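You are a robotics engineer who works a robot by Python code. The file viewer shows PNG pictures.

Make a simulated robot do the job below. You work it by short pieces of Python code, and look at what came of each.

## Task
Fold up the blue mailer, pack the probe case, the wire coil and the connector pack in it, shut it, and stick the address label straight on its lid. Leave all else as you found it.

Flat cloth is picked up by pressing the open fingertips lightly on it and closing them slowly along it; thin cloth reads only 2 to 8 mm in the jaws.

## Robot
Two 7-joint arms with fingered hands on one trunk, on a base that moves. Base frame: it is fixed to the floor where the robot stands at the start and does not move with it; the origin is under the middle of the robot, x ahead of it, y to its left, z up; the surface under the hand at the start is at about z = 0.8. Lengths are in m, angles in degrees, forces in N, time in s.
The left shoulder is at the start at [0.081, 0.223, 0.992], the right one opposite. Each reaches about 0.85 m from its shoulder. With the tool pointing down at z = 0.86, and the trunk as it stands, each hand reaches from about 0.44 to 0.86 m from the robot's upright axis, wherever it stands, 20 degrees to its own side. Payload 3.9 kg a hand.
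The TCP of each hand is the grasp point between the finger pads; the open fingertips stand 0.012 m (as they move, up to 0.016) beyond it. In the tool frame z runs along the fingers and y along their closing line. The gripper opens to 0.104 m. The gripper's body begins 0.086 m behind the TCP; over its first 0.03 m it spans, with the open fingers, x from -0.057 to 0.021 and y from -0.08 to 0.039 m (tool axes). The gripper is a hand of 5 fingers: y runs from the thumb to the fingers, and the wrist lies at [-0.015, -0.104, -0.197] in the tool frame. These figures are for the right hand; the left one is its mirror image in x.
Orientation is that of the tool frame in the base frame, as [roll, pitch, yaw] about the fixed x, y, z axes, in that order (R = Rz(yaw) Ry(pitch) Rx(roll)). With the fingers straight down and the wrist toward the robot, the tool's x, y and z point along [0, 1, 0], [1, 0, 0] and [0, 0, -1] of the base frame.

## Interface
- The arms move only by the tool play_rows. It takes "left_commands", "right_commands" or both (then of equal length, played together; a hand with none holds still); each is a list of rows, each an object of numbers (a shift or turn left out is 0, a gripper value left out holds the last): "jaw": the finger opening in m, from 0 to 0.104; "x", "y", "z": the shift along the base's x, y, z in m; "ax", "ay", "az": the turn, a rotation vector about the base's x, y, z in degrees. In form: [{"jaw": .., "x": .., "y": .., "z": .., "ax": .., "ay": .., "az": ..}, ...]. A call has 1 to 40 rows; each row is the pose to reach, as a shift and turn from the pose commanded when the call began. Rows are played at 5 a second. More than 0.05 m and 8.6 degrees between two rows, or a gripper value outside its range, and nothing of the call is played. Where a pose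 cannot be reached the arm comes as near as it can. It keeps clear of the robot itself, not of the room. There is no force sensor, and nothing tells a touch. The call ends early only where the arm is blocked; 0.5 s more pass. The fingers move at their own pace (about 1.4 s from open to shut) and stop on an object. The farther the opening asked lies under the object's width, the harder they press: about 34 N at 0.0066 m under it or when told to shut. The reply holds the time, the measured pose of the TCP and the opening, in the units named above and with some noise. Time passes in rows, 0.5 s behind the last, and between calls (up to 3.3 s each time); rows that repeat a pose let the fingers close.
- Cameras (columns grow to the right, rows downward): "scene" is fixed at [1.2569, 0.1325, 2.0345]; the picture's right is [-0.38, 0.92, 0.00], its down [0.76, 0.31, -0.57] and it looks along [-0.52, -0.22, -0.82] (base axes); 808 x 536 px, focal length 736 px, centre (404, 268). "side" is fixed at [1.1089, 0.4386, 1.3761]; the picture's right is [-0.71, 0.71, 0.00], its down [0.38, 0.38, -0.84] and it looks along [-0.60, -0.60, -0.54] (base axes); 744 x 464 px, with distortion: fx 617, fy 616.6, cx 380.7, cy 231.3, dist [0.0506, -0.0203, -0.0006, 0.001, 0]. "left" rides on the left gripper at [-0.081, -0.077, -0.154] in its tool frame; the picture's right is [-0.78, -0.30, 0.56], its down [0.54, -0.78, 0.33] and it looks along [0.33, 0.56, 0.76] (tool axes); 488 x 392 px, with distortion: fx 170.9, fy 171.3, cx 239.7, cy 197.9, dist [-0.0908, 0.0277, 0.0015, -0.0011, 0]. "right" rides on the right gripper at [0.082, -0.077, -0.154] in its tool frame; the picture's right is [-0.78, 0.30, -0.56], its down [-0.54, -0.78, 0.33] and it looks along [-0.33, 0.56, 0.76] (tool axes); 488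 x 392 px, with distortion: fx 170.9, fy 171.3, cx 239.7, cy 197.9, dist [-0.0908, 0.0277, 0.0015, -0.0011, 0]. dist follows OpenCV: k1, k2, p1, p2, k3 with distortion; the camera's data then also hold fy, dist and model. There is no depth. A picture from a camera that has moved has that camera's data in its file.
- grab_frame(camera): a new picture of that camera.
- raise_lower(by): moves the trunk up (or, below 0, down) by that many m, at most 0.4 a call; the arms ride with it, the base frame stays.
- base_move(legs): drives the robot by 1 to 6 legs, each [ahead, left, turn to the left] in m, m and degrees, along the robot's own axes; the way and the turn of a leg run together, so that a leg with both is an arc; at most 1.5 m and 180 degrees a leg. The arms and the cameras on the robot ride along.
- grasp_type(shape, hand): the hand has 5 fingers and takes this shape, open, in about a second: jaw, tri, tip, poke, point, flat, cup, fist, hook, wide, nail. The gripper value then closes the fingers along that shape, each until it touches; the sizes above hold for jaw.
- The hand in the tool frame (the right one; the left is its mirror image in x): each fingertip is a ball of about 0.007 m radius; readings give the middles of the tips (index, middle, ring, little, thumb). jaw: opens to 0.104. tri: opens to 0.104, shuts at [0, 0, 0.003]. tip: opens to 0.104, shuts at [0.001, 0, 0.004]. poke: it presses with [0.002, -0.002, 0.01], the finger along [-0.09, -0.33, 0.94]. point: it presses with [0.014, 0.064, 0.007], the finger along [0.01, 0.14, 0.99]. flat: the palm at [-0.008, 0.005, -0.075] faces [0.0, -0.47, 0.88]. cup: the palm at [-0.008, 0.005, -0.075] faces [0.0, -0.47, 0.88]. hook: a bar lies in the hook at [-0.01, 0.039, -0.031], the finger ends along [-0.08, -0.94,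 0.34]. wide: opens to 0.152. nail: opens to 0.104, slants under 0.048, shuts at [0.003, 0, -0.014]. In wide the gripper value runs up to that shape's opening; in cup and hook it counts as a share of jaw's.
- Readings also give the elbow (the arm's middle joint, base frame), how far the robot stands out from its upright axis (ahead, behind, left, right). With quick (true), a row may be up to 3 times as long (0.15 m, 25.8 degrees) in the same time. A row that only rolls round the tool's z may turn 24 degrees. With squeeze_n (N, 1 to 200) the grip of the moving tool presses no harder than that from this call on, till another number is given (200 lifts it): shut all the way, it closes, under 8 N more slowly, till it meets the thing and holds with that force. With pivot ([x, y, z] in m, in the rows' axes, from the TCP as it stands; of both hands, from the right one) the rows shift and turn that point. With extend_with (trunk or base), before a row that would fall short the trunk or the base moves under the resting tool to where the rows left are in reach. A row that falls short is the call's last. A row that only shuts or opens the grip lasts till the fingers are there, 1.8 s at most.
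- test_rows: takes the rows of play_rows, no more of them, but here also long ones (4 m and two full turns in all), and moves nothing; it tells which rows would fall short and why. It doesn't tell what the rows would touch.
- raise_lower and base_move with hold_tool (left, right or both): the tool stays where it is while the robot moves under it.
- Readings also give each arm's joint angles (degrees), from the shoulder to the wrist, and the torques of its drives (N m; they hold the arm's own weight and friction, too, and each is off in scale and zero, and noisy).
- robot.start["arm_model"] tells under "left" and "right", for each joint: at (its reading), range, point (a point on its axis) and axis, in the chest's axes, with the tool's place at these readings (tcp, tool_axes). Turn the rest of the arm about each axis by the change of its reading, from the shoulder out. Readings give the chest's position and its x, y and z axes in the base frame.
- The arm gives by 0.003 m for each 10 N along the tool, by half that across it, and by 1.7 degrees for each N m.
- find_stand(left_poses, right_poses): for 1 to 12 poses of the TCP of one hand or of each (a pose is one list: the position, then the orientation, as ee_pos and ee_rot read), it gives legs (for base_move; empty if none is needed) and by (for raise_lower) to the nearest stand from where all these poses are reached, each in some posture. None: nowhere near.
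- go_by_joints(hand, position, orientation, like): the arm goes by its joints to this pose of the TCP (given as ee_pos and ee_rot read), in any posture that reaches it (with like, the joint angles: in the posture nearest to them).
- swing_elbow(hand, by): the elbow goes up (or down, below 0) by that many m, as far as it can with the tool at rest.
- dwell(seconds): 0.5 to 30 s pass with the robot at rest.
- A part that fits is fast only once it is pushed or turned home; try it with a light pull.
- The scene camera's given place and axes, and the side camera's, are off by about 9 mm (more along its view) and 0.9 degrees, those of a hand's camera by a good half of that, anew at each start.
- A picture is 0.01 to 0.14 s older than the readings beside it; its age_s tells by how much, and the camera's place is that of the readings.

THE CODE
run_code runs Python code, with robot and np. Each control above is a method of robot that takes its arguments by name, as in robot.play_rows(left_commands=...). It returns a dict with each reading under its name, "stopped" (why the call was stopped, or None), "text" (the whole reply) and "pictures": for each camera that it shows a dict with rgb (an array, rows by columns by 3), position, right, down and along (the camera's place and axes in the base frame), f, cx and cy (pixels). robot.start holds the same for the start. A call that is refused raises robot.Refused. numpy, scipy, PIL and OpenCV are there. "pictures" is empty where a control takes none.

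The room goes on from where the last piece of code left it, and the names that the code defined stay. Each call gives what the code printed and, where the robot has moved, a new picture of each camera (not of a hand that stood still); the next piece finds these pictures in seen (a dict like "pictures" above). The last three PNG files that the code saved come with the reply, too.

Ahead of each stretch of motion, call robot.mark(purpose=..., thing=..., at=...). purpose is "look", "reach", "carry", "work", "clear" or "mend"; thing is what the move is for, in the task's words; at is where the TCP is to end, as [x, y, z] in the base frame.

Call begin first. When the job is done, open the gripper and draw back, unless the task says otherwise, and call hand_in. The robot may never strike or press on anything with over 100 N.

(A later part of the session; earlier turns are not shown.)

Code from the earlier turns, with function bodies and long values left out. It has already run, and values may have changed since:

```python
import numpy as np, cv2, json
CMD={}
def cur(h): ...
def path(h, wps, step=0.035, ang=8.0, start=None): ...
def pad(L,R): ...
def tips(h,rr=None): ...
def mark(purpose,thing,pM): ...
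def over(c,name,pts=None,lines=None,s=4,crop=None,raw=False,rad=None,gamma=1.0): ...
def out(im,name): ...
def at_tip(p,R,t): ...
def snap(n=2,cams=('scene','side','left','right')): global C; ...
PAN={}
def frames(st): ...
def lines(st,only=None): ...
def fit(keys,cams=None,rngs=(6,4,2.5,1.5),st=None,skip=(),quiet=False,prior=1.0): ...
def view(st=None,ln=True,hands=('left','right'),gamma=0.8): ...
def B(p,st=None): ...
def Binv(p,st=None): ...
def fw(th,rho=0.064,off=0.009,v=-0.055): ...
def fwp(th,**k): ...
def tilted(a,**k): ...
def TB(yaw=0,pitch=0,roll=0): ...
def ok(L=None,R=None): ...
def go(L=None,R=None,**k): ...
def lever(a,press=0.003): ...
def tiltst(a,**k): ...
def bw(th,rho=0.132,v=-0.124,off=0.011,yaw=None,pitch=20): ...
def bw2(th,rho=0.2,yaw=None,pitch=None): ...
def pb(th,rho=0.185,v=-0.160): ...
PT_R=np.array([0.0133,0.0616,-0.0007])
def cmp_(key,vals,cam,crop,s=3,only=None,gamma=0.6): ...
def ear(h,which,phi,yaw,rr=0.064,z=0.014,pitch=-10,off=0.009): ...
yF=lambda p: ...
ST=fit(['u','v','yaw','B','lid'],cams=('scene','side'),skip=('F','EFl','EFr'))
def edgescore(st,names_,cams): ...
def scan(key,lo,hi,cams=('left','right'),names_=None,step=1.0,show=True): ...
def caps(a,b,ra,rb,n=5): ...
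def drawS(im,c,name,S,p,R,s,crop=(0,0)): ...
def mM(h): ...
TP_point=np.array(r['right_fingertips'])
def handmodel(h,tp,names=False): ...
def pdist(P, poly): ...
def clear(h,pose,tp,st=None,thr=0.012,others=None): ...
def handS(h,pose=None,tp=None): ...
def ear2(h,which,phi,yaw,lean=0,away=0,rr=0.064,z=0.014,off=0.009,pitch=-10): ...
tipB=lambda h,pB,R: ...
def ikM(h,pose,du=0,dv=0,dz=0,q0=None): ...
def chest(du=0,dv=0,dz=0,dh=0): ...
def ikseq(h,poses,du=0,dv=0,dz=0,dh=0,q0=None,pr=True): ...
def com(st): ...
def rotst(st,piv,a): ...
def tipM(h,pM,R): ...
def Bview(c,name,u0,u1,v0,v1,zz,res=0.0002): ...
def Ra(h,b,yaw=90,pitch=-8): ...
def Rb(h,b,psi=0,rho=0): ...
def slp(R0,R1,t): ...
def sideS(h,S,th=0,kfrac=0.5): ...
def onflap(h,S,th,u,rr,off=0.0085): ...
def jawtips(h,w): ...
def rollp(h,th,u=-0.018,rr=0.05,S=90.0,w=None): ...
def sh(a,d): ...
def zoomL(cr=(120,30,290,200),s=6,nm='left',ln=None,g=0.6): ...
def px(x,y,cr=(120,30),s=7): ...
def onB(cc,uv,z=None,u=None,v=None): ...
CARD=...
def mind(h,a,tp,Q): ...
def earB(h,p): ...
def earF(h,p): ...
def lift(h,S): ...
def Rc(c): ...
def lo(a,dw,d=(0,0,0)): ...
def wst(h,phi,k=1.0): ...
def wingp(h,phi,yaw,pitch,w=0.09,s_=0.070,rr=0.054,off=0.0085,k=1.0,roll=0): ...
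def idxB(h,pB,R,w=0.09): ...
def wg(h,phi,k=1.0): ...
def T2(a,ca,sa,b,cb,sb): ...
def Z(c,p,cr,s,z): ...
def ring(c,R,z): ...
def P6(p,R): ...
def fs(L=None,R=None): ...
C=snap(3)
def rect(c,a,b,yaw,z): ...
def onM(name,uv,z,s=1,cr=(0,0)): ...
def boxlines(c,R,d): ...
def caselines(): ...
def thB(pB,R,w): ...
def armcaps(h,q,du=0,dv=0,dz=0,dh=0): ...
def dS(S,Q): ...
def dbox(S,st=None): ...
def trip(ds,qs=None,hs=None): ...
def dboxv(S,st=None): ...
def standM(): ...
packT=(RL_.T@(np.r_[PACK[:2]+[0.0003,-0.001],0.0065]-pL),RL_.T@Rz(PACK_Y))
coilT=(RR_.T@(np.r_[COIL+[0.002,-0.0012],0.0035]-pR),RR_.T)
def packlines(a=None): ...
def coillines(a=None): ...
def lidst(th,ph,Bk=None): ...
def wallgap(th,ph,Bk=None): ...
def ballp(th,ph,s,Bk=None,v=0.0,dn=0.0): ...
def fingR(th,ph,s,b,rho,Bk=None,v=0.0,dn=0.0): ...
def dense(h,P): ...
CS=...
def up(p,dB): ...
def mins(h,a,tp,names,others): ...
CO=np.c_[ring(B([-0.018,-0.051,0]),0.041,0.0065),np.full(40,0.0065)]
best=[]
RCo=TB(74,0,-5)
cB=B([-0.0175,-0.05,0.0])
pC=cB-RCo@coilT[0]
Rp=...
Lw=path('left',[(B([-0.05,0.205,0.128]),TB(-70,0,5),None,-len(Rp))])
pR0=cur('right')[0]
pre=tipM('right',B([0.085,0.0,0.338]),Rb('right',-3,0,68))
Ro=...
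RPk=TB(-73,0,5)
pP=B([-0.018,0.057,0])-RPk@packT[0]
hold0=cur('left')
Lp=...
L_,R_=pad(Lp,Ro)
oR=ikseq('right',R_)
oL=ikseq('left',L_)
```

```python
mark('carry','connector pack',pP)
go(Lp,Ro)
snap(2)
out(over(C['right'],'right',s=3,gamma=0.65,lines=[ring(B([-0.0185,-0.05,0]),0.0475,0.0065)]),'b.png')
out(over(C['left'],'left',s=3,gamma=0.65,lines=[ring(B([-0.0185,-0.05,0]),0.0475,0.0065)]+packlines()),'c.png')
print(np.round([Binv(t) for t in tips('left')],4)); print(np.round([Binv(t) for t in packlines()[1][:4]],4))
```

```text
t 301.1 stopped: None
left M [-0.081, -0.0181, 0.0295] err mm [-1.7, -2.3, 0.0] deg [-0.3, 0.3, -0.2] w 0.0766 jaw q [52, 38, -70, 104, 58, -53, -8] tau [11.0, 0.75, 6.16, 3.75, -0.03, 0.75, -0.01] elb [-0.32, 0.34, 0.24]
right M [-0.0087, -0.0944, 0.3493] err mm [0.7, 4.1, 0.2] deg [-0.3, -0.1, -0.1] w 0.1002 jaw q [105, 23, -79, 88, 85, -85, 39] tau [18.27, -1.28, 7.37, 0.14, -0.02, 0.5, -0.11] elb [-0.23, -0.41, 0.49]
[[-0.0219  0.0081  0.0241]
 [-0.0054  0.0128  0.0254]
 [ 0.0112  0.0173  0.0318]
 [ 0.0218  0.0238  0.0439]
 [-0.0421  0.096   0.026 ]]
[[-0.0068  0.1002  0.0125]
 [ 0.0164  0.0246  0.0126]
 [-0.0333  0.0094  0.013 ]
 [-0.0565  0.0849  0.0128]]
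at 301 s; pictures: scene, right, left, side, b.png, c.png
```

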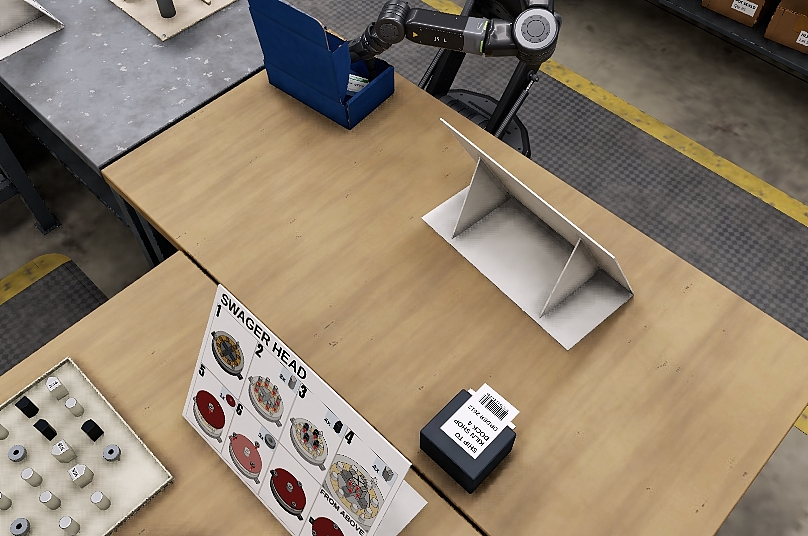

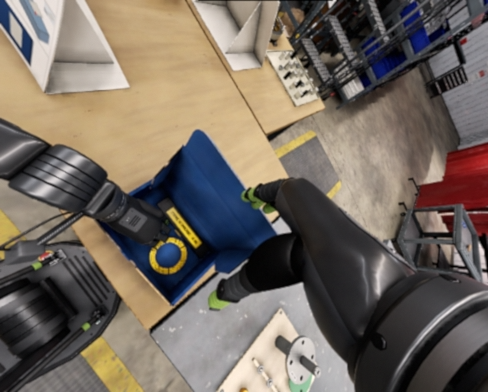

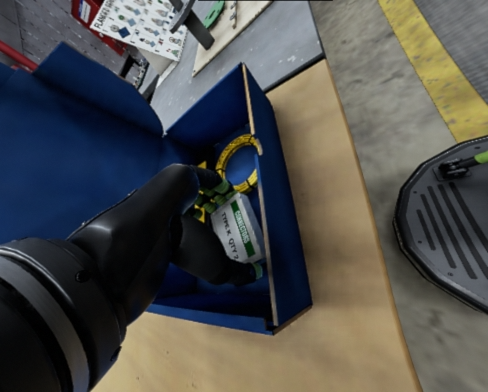

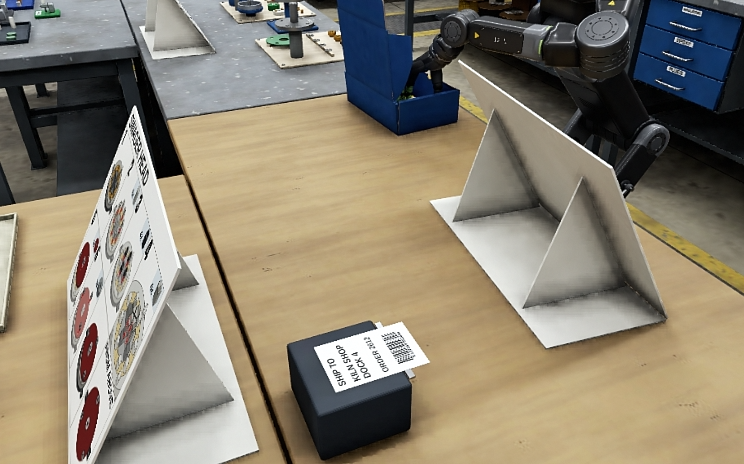

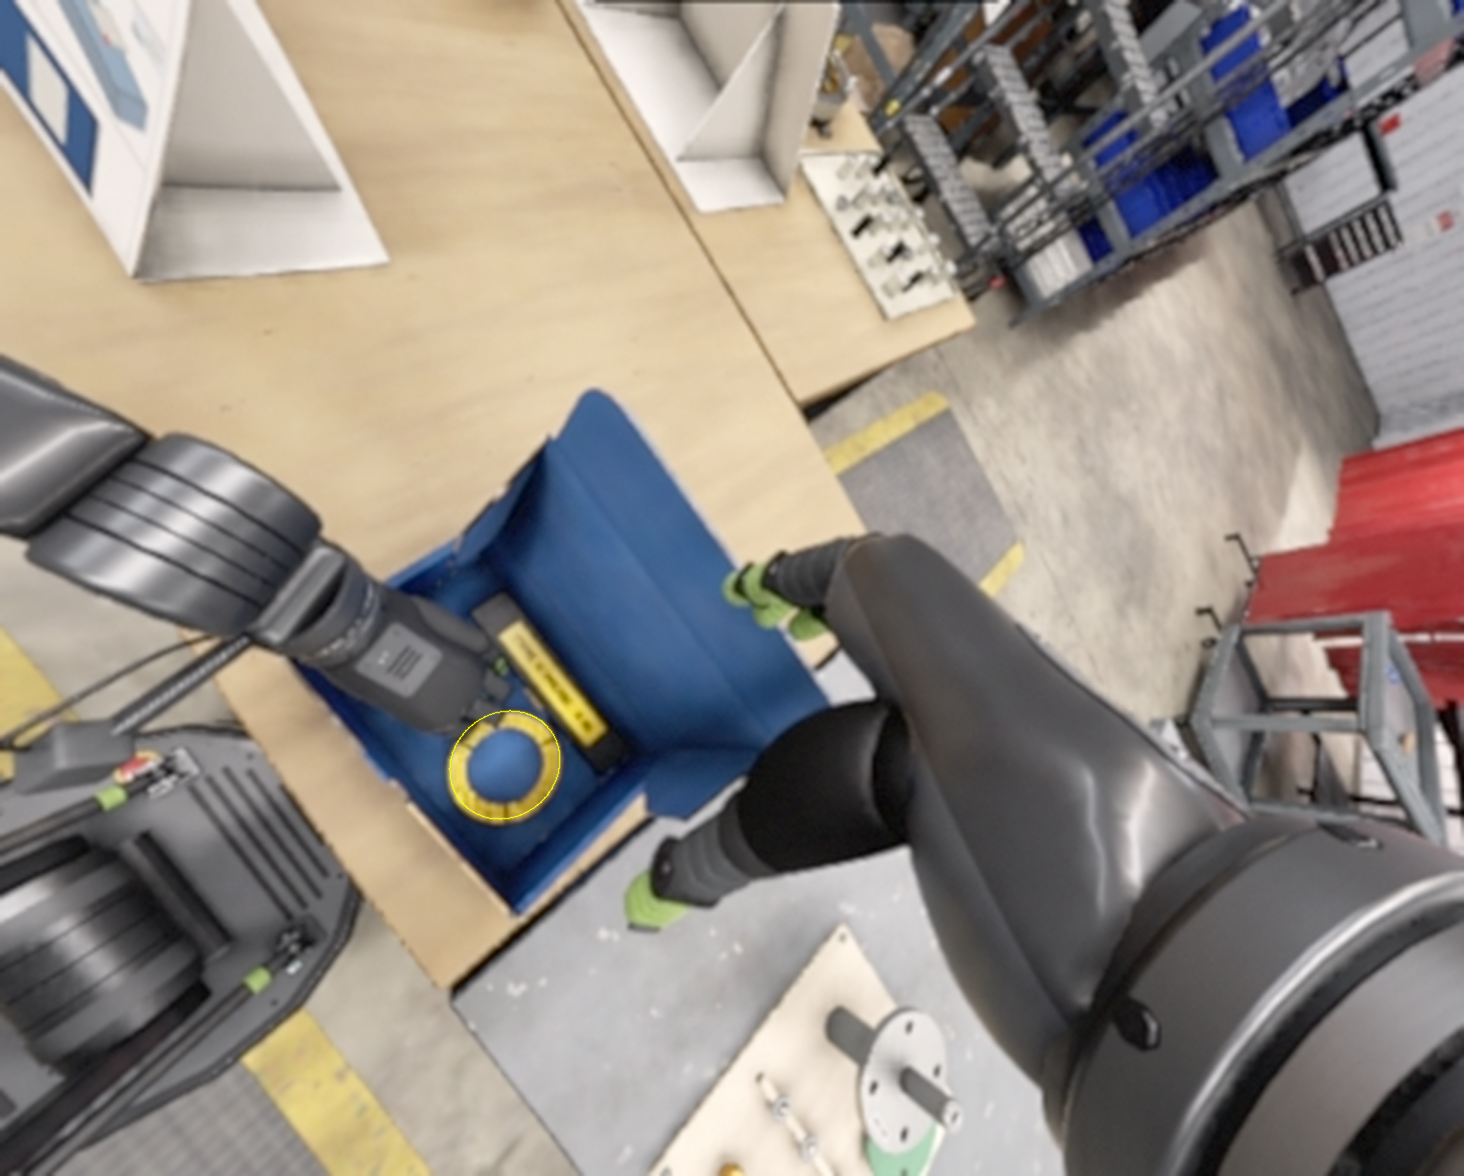

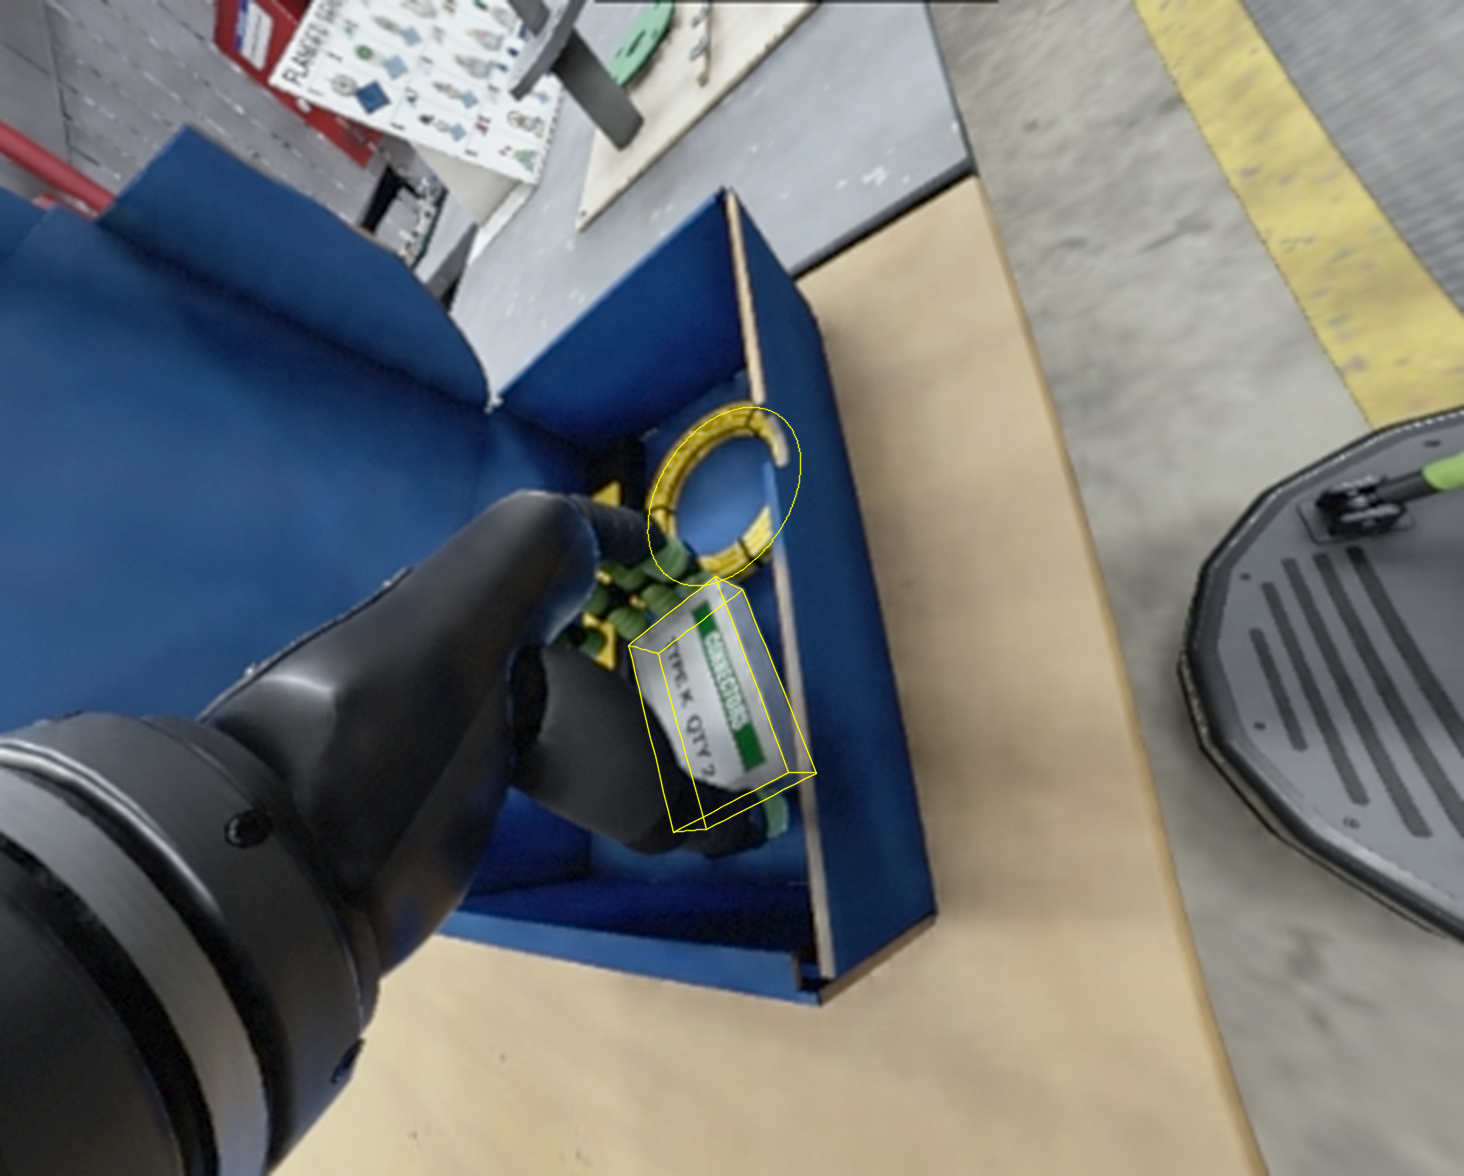

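```python
tH=jawtips('left',0.03)
for pt,u,v in((25,-0.03,0.129),(30,-0.03,0.129),(35,-0.03,0.129),(30,-0.03,0.1305)):
    RH=TB(-90,pt); hold=(at_tip(B([u,v,0.087]),RH,tH[1]),RH,0.03)
    HS=handS('left',hold,tH); o=[]
    for th in(90,70,50,30,15,5,1):
        st=lidst(th,4); Fr=frames(st); o.append(min(((pdist((HS[:,:3]-Fr[n][1])@Fr[n][0],PAN[n][3])-HS[:,3]).min(),n) for n in('lid','T','Wl')))
    print(pt,u,v,['%s %.0f'%(n,d*1000) for d,n in o],np.round([Binv(hold[0]+RH@t) for t in tH],3).tolist(),clear('left',hold,tH,thr=0.02))
    q=ikseq('left',path('left',[(B([-0.03,0.06,0.12]),TB(-76,5),0.08),hold]),pr=True)
```

```text
25 -0.03 0.129 ['Wl 33', 'Wl 19', 'Wl 9', 'Wl -4', 'Wl -5', 'Wl -1', 'lid 1'] [[-0.047, 0.128, 0.087], [-0.03, 0.129, 0.087], [-0.014, 0.13, 0.091], [0.002, 0.135, 0.103], [-0.041, 0.17, 0.069]] ['EFl:iT 4', 'Sl:mT 1', 'Kl:mT -1', 'Il:iT 2']
left max err 0 mm 0.0 deg qmin [36, 39, -68, 97, 64, -58, -73] qmax [58, 53, -46, 109, 116, -50, -11]
30 -0.03 0.129 ['Wl 36', 'Wl 23', 'Wl 12', 'Wl -0', 'Wl -3', 'Wl -1', 'lid 1'] [[-0.047, 0.128, 0.087], [-0.03, 0.129, 0.087], [-0.014, 0.13, 0.091], [0.002, 0.136, 0.102], [-0.041, 0.168, 0.066]] ['EFl:iT 4', 'Sl:mT 1', 'Kl:mT -1', 'Il:iT 2']
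left max err 0 mm 0.0 deg qmin [32, 39, -68, 94, 64, -58, -79] qmax [58, 52, -42, 109, 121, -49, -11]
35 -0.03 0.129 ['Wl 40', 'Wl 26', 'Wl 16', 'Wl 3', 'Wl -1', 'Wl -1', 'lid 1'] [[-0.047, 0.128, 0.087], [-0.03, 0.129, 0.087], [-0.014, 0.13, 0.091], [0.001, 0.138, 0.102], [-0.041, 0.166, 0.063]] ['EFl:iT 4', 'Sl:mT 1', 'Kl:mT -1', 'Il:mT 2']
left max err 0 mm 0.0 deg qmin [29, 39, -68, 92, 64, -59, -84] qmax [58, 51, -39, 109, 126, -48, -11]
30 -0.03 0.1305 ['Wl 38', 'Wl 24', 'Wl 14', 'Wl 1', 'Wl -1', 'Wl 0', 'Wl 3'] [[-0.048, 0.13, 0.087], [-0.03, 0.13, 0.087], [-0.014, 0.132, 0.091], [0.001, 0.138, 0.102], [-0.041, 0.17, 0.066]] ['EFl:iT 4', 'Sl:mT 0', 'Kl:mT -1', 'Il:iT 3']
left max err 0 mm 0.0 deg qmin [32, 39, -68, 94, 64, -58, -79] qmax [58, 52, -42, 109, 121, -49, -11]
at 301 s; pictures: none, as the robot has not moved
```

```python
RH=TB(-90,36); tH=jawtips('left',0.03)
def holdp(z,u=-0.046,v=0.1312): return (at_tip(B([u,v,z]),RH,tH[1]),RH,0.03)
p1=cur('left')[0]
pS=up(p1,[0.001,-0.006,-0.013])
Lq=path('left',[(up(p1,[0.001,0,-0.011]),None,None,-1),(pS,None,None,-1),(pS,None,0.087,-1)])
Lo=path('left',[(up(pS,[0,0.001,0.025]),None,0.087,-1),(up(pS,[-0.006,0.002,0.065]),TB(-75,2,4),0.084,-1),(up(pS,[-0.014,0.018,0.098]),TB(-78,8,3),0.07,-1),(B([-0.05,0.105,0.118]),TB(-84,20,1),0.045,0.048),holdp(0.099)+(0.03,)],start=Lq[-1])
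o=ikseq('left',Lq+Lo)
for a,q in zip(Lq+Lo,o):
    t=jawtips('left',max(a[2],0.077) if a[2]==0.062 else a[2]); print(np.round(Binv(a[0]),3),round(a[2],3),clear('left',a,t,thr=0.012),'card %.3f %.3f'%(mind('left',a,t,CARD),dS(armcaps('left',q[:7]),CARD)))
go(Lq,None,show=False)
mark('reach','blue mailer',Lo[-1][0])
go(Lo,None)
snap(2)
ST.update(fit(['u','v','yaw','B','lid'],cams=('scene','side')))
out(over(C['right'],'right',s=7,crop=(80,120,290,320),gamma=0.65),'b.png')
out(over(C['left'],'left',s=3,gamma=0.65,lines=lines(ST),pts=tips('left')),'c.png')
print(np.round([Binv(t) for t in tips('left')],4))
```

```text
left max err 0 mm 0.0 deg qmin [27, 36, -71, 96, 57, -57, -84] qmax [56, 55, -39, 112, 128, -47, -8]
[-0.026  0.054  0.018] 0.062 ['base:iT 6', 'Il:t1 10'] card 0.283 0.217
[-0.026  0.048  0.016] 0.062 ['base:iT 4'] card 0.288 0.217
[-0.026  0.048  0.016] 0.087 ['base:iT 4'] card 0.288 0.217
[-0.026  0.049  0.041] 0.087 [] card 0.291 0.219
[-0.032  0.05   0.081] 0.084 [] card 0.291 0.223
[-0.04   0.066  0.114] 0.07 [] card 0.267 0.227
[-0.045  0.086  0.116] 0.058 [] card 0.233 0.216
[-0.05   0.105  0.118] 0.045 [] card 0.200 0.195
[-0.052  0.12   0.109] 0.04 ['Sl:tT 11', 'Kl:tT 11'] card 0.170 0.166
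[-0.055  0.136  0.099] 0.035 [] card 0.140 0.137
[-0.057  0.151  0.09 ] 0.03 ['Kl:mT 11'] card 0.112 0.109
t 304.6 stopped: None
left M [-0.1202, 0.0754, 0.089] err mm [-1.2, -1.9, -1.1] deg [-0.5, 0.3, -0.2] w 0.0299 jaw q [28, 54, -41, 97, 130, -56, -85] tau [7.7, 5.42, 5.7, 3.17, 1.1, -0.06, -0.07] elb [-0.43, 0.4, 0.23]
right M [-0.0092, -0.094, 0.3494] err mm [0.2, 4.5, 0.3] deg [-0.1, -0.3, -0.1] w 0.1002 jaw q [105, 23, -79, 88, 85, -85, 39] tau [17.89, -0.49, 7.27, 0.17, 0.02, 0.57, -0.15] elb [-0.24, -0.41, 0.48]
{'u': -0.0467, 'v': -0.0672, 'yaw': 5.9, 'B': (85.1, 58), 'lid': (-1.1, 38)} [('scene', 148, 0.21), ('side', 173, 0.14)]
[[-0.065   0.1302  0.0981]
 [-0.0473  0.1295  0.0993]
 [-0.0304  0.1314  0.1014]
 [-0.0145  0.1356  0.1132]
 [-0.0582  0.1657  0.0728]]
at 305 s; pictures: scene, left, side, b.png, c.png
```

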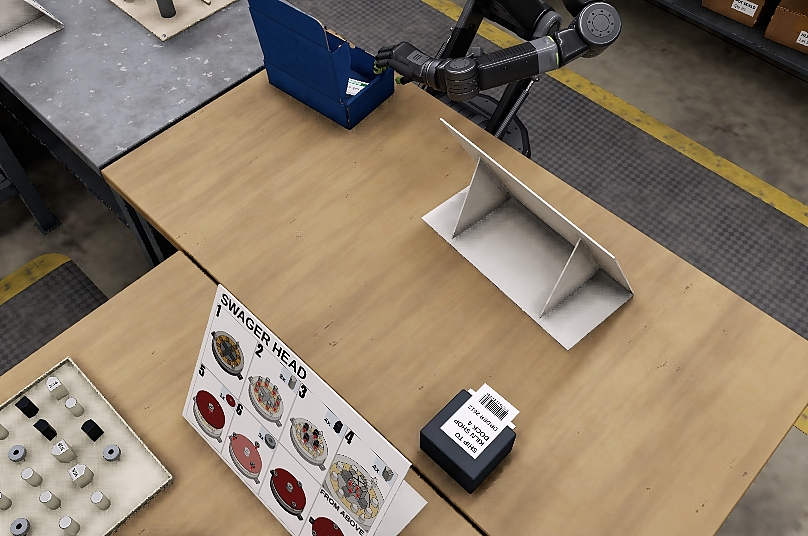

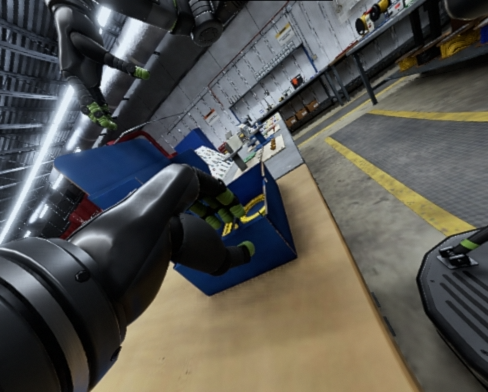

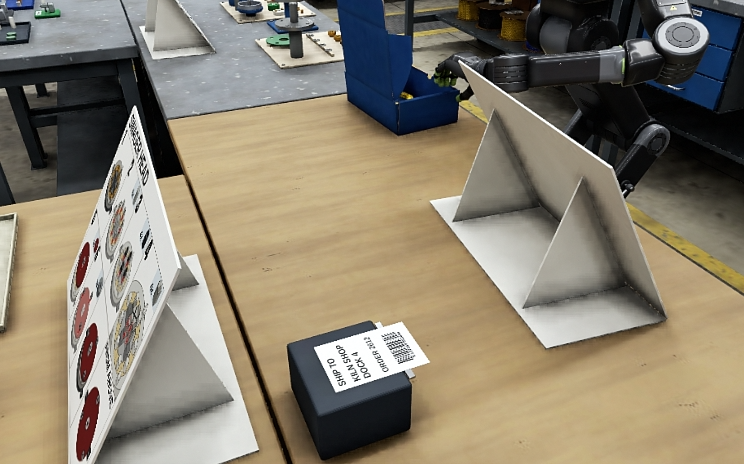

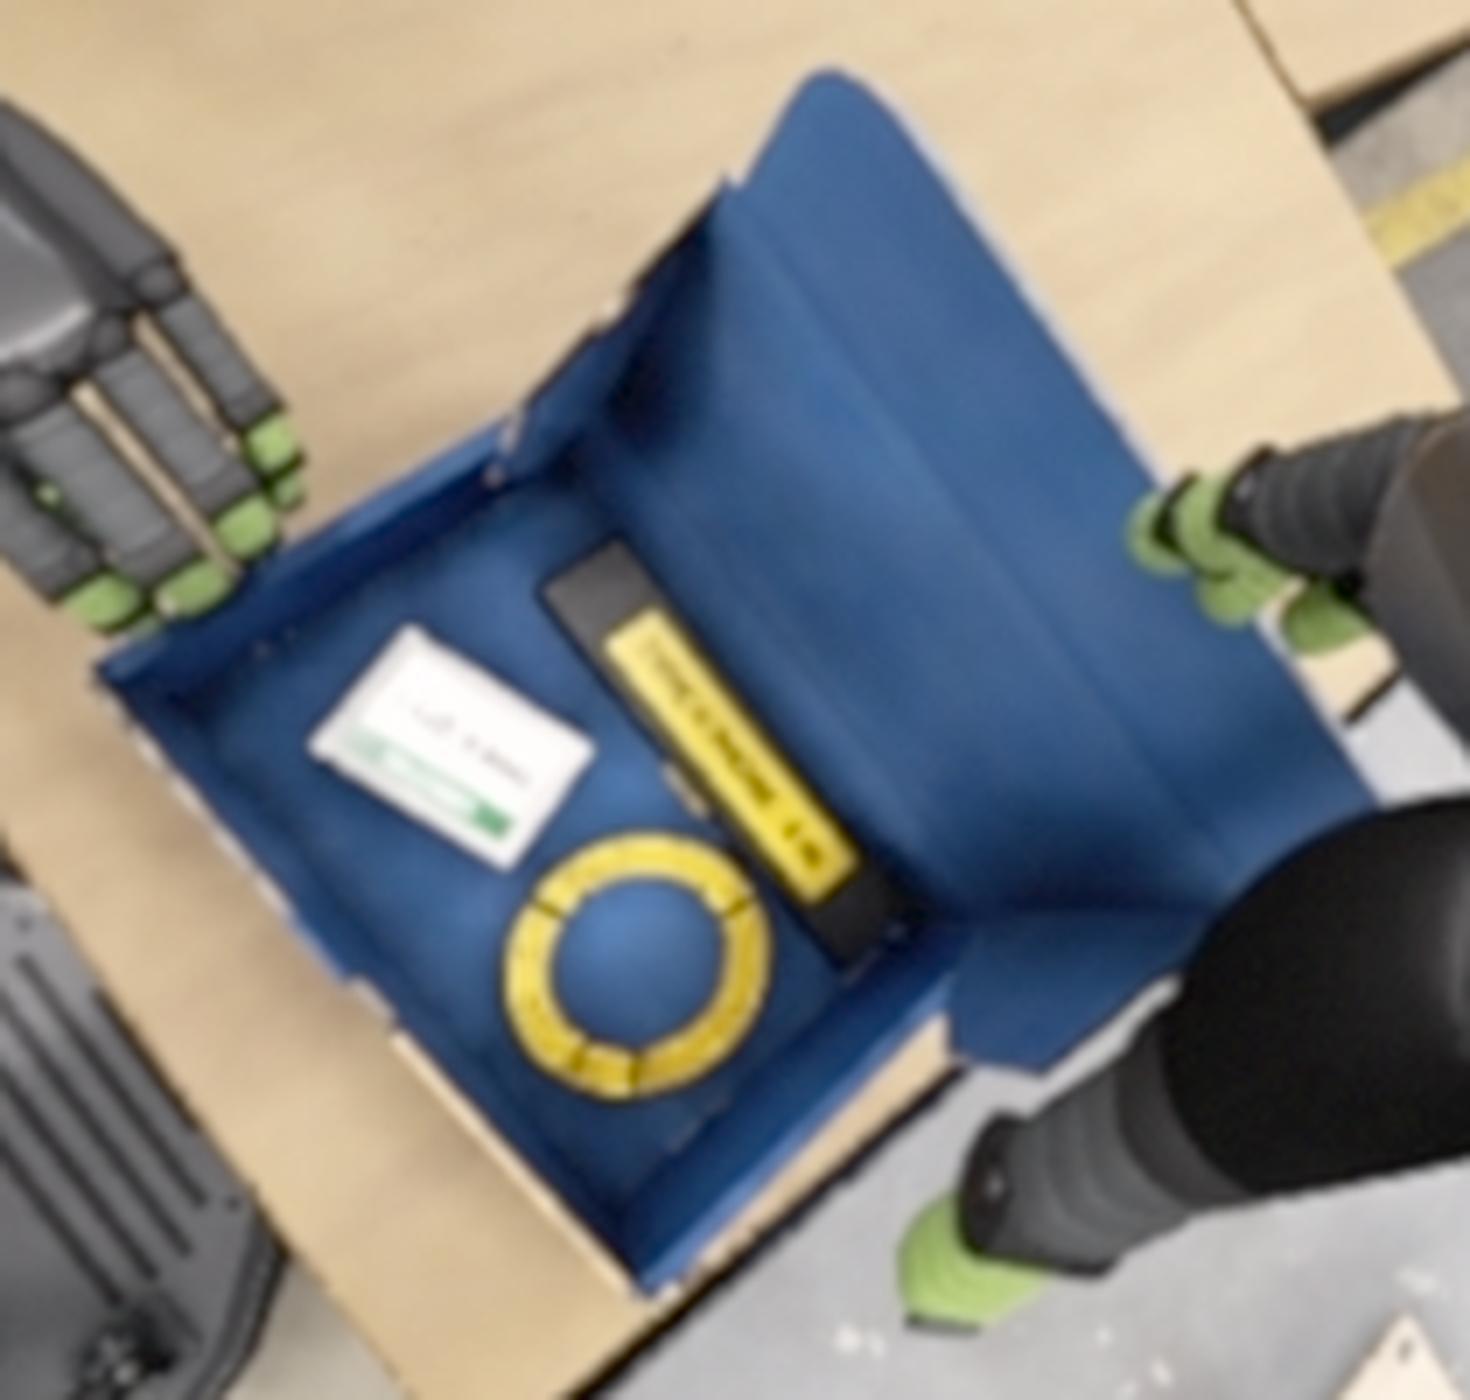

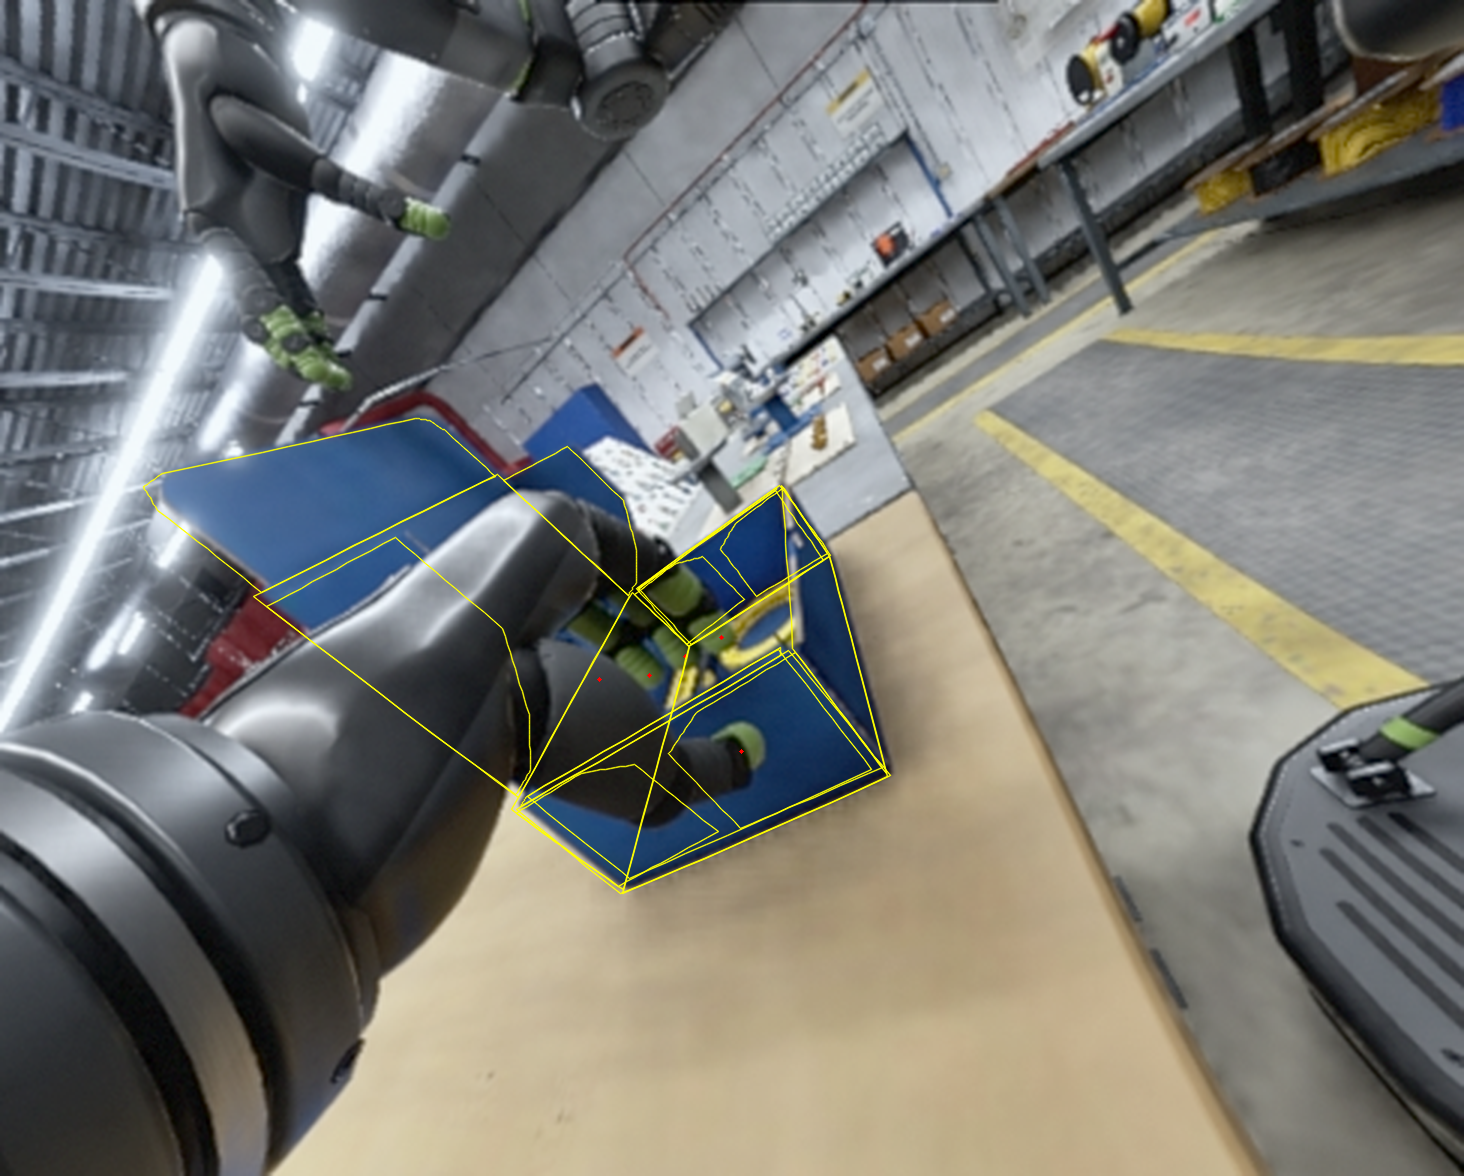

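```python
cr=(80,120)
for nm,uv,z in (('pack1',(410,625),0.018),('pack2',(595,748),0.018),('pack3',(505,870),0.018),('pack4',(308,745),0.018),('coil front',(520,1040),0.008),('coil right',(715,1060),0.008),('coil back',(750,885),0.008),('case nl',(542,588),0.018),('case fl',(618,540),0.018),('wall corner FR top',(648,1295),0.0785),('wall corner FL top',(97,675),0.0785)):
    print(nm,np.round(Binv(onM('right',uv,z,7,cr)),4))
for k in('Wl','Wr'):
    old=ST[k]
    for cam in('right','left','scene','side'):
        print(cam,end=' '); scan(k,80,120,cams=(cam,)); ST[k]=old
for cam in('right','left','side'):
    old=ST['F']; print(cam,end=' '); scan('F',82,94,cams=(cam,),step=0.5); ST['F']=old
out(over(C['right'],'right',s=7,crop=(80,120,290,320),gamma=0.65,lines=lines(ST)),'b.png')
```

```text
pack1 [-0.005   0.0937  0.0175]
pack2 [0.0183 0.0162 0.0175]
pack3 [-0.033   0.0007  0.0175]
pack4 [-0.0558  0.0785  0.0175]
coil front [-0.0667 -0.0529  0.0075]
coil right [-0.0208 -0.1097  0.0075]
coil back [ 0.0316 -0.066   0.0075]
case nl [0.04   0.0778 0.0175]
case fl [0.0741 0.0767 0.0175]
wall corner FR top [-0.083  -0.1332  0.078 ]
wall corner FL top [-0.083   0.1242  0.078 ]
right Wl 112.0 score 32.6 median 23.5
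left Wl 118.0 score 14.9 median 14.0
scene Wl 106.0 score 26.6 median 19.5
side Wl 106.0 score 23.7 median 15.3
right Wr 91.0 score 24.7 median 18.4
left Wr 90.0 score 24.3 median 20.1
scene Wr 97.0 score 17.8 median 17.4
side Wr 80.0 score 18.4 median 18.0
right F 89.5 score 48.9 median 42.6
left F 86.5 score 64.5 median 61.4
side F 89.0 score 40.1 median 39.2
at 305 s; pictures: b.png
```

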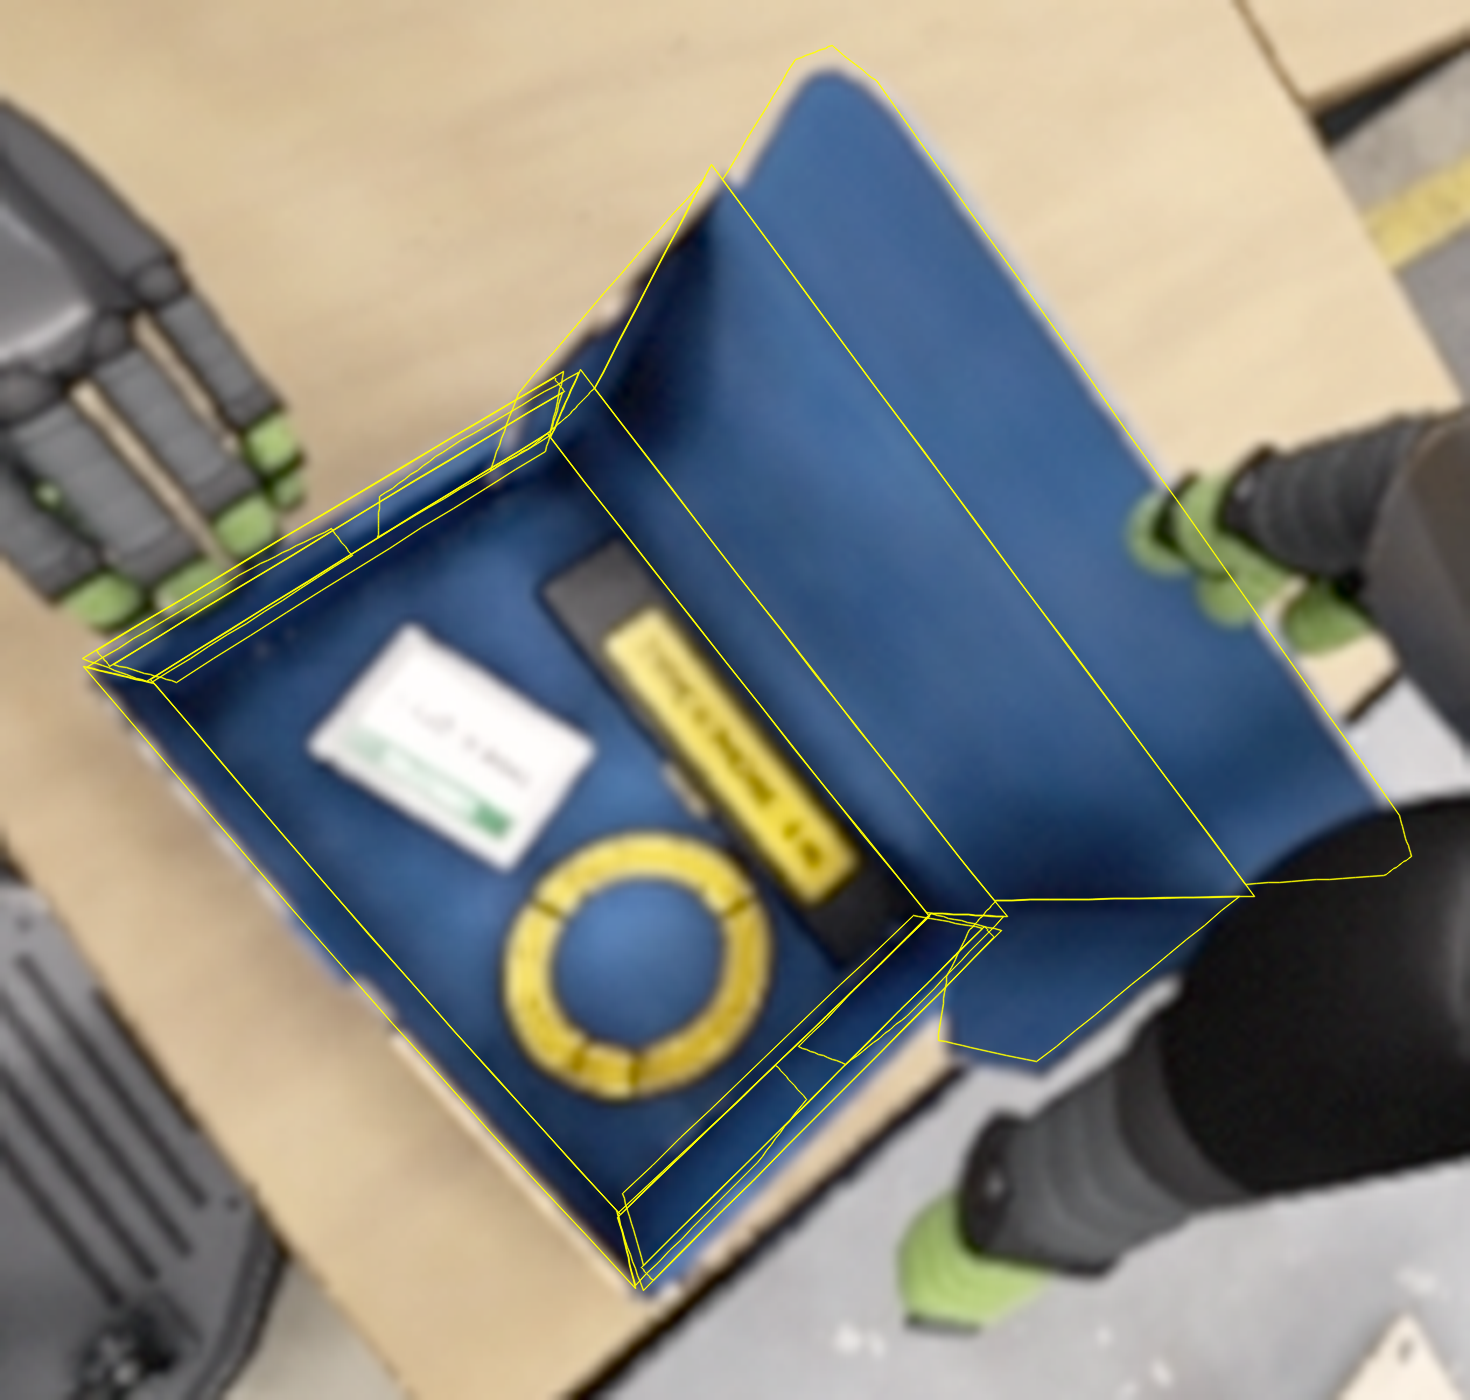

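```python
mark('reach','lid',ballp(96,0,0.058))
r=robot.grasp_type(shape='point',hand='right'); CMD['right'][2]=np.nan
def sched(x,tab): tab=np.array(tab,float); i=np.argsort(tab[:,0]); return [np.interp(x,tab[i,0],tab[i,k]) for k in range(1,tab.shape[1])]
# theta: phi, s, b, rho, back wall
T1=[(96,0,0.057,-8,68,85),(88,2,0.057,-8,65,87),(80,4,0.057,-7,61,88),(60,4,0.056,-4,50,88),(40,4,0.055,0,38,88),(20,4,0.054,6,26,88),(2,5,0.053,13,15,88)]
def st1(th,dn=0.0):
    ph,s,b,rho,Bk=sched(th,T1); return fingR(th,ph,s,b,rho,Bk,0.0,dn)
a0=st1(96,-0.009)
Rin=path('right',[(up(a0[0],[-0.004,0,0.03]),a0[1],None,0.03),(up(a0[0],[0,0,0.012]),None,None,-1),(a0[0],None,None,-1)])
Rarc=[st1(t) for t in(95,89,82,74.5,67,59.5,52)]
Lh=path('left',[holdp(0.088,v=0.1322)+(-1,),holdp(0.083,v=0.1322)+(-1,),holdp(0.0795,v=0.1322)+(-1,)])
HL=handS('left',Lh[-1],tH)
o=ikseq('right',Rin+Rarc+[st1(t) for t in(44,36,28,20,12,4)])
for a,t,q in zip(Rin+Rarc+[st1(t) for t in(44,36,28,20,12,4)],[96]*len(Rin)+[95,89,82,74.5,67,59.5,52,44,36,28,20,12,4],o):
    print(t,np.round(Binv(a[0]+a[1]@PT_R),3),np.round(q[:7]).astype(int),clear('right',a,TP_point,lidst(t,sched(t,T1)[0],sched(t,T1)[4]),thr=0.012,others={'L':HL}))
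print(ok(Lh,Rin+Rarc))
```

```text
right max err 0 mm 0.0 deg qmin [75, 17, -92, 71, 55, -85, 7] qmax [104, 47, -78, 131, 87, -55, 34]
96 [0.105 0.    0.329] [104  20 -79  80  86 -85  34] []
96 [ 0.124 -0.     0.32 ] [103  17 -79  71  87 -85  29] ['T:iT 9']
96 [ 0.128 -0.     0.302] [101  17 -80  71  86 -84  29] ['T:iT 7']
96 [ 0.128 -0.     0.29 ] [100  17 -81  72  86 -83  29] ['T:i2 8']
95 [ 0.115 -0.     0.292] [100  19 -80  76  86 -83  31] ['T:iT -1']
89 [0.089 0.    0.294] [100  22 -80  83  87 -84  33] ['T:iT -1']
82 [ 0.06  -0.     0.292] [100  26 -79  91  87 -83  34] ['T:iT -1']
74.5 [0.031 0.    0.287] [ 99  29 -78  98  87 -82  34] ['T:iT -1']
67 [0.004 0.    0.278] [ 97  33 -78 105  87 -80  33] ['T:iT -1']
59.5 [-0.021  0.     0.266] [ 96  35 -78 111  86 -78  32] ['T:iT -1']
52 [-0.044  0.     0.25 ] [ 93  38 -79 117  84 -76  30] ['T:iT -1']
44 [-0.066 -0.     0.23 ] [ 91  41 -80 121  81 -73  27] ['T:iT -1']
36 [-0.086  0.     0.208] [ 88  43 -81 126  78 -70  24] ['T:iT -2']
28 [-0.102  0.     0.183] [ 85  45 -83 129  73 -66  20] ['T:iT -2']
20 [-0.114 -0.     0.156] [ 81  46 -86 130  67 -63  16] ['T:iT -2']
12 [-0.122  0.     0.127] [ 78  47 -89 131  61 -59  12] ['T:iT -2']
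4 [-0.127  0.     0.097] [ 75  47 -92 130  55 -55   7] ['T:iT -2']
True
at 306 s; pictures: scene, right, side
```

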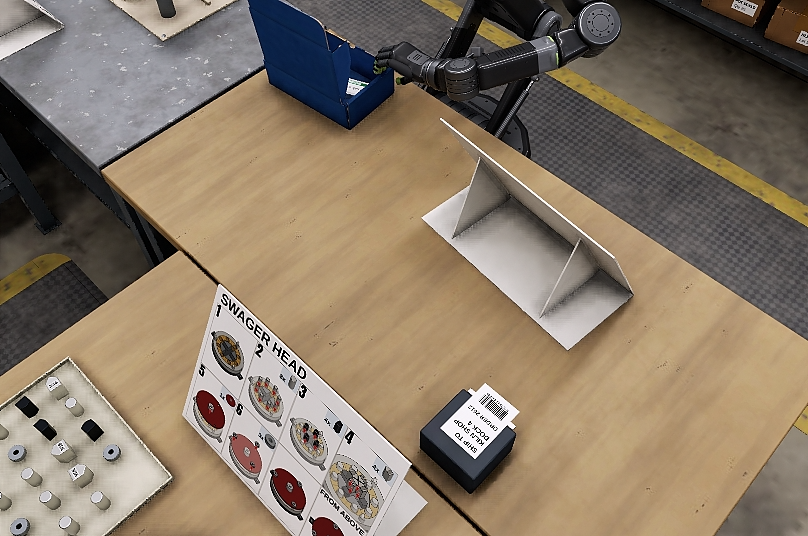

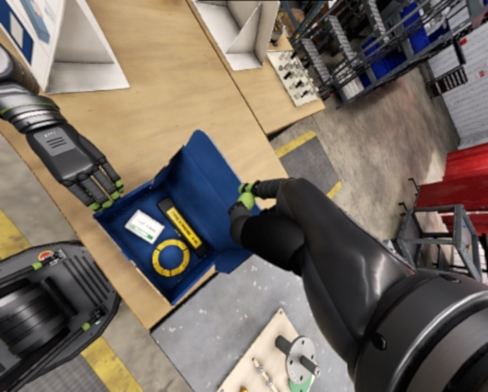

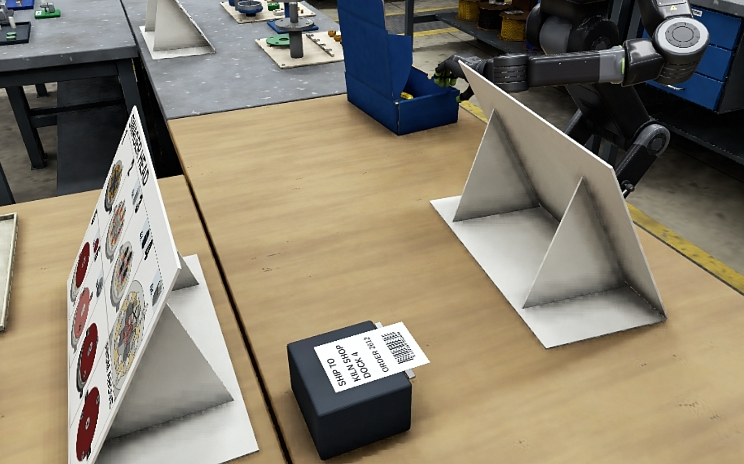

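```python
mark('work','lid',Rarc[-1][0])
go(Lh,Rin+Rarc)
print(np.round([Binv(t) for t in tips('left')],4)); print(np.round(Binv(tips('right')[0]),4))
snap(2)
ST.update(lidst(52,4,88))
ST.update(fit(['u','v','yaw','B','lid','T'],cams=('scene','side')))
view()
```

```text
t 309.0 stopped: None
left M [-0.1199, 0.0767, 0.0755] err mm [-0.8, -1.4, 4.9] deg [-1.0, -0.1, -0.4] w 0.0309 jaw q [27, 53, -42, 94, 131, -56, -89] tau [4.97, 5.54, 2.2, 0.72, -1.27, 0.12, -0.12] elb [-0.43, 0.4, 0.23]
right M [-0.1195, -0.124, 0.2591] err mm [-1.1, 3.4, -0.7] deg [0.2, -0.4, -0.5] w 0.0958 point q [94, 38, -79, 117, 83, -75, 31] tau [14.25, -1.77, 6.79, 0.81, 0.53, 0.59, -0.2] elb [-0.26, -0.48, 0.42]
[[-0.0649  0.1318  0.0859]
 [-0.0464  0.1295  0.0853]
 [-0.0301  0.1327  0.0883]
 [-0.0143  0.1369  0.1002]
 [-0.0585  0.1673  0.0587]]
[-0.0429  0.005   0.2512]
{'u': -0.047, 'v': -0.0675, 'yaw': 6.0, 'B': (91.6, 79), 'lid': (33.9, 35), 'T': (-1.6, 11)} [('scene', 174, 0.28), ('side', 197, 0.2)]
at 309 s; pictures: scene, right, left, side, a.png, b.png, c.png
```

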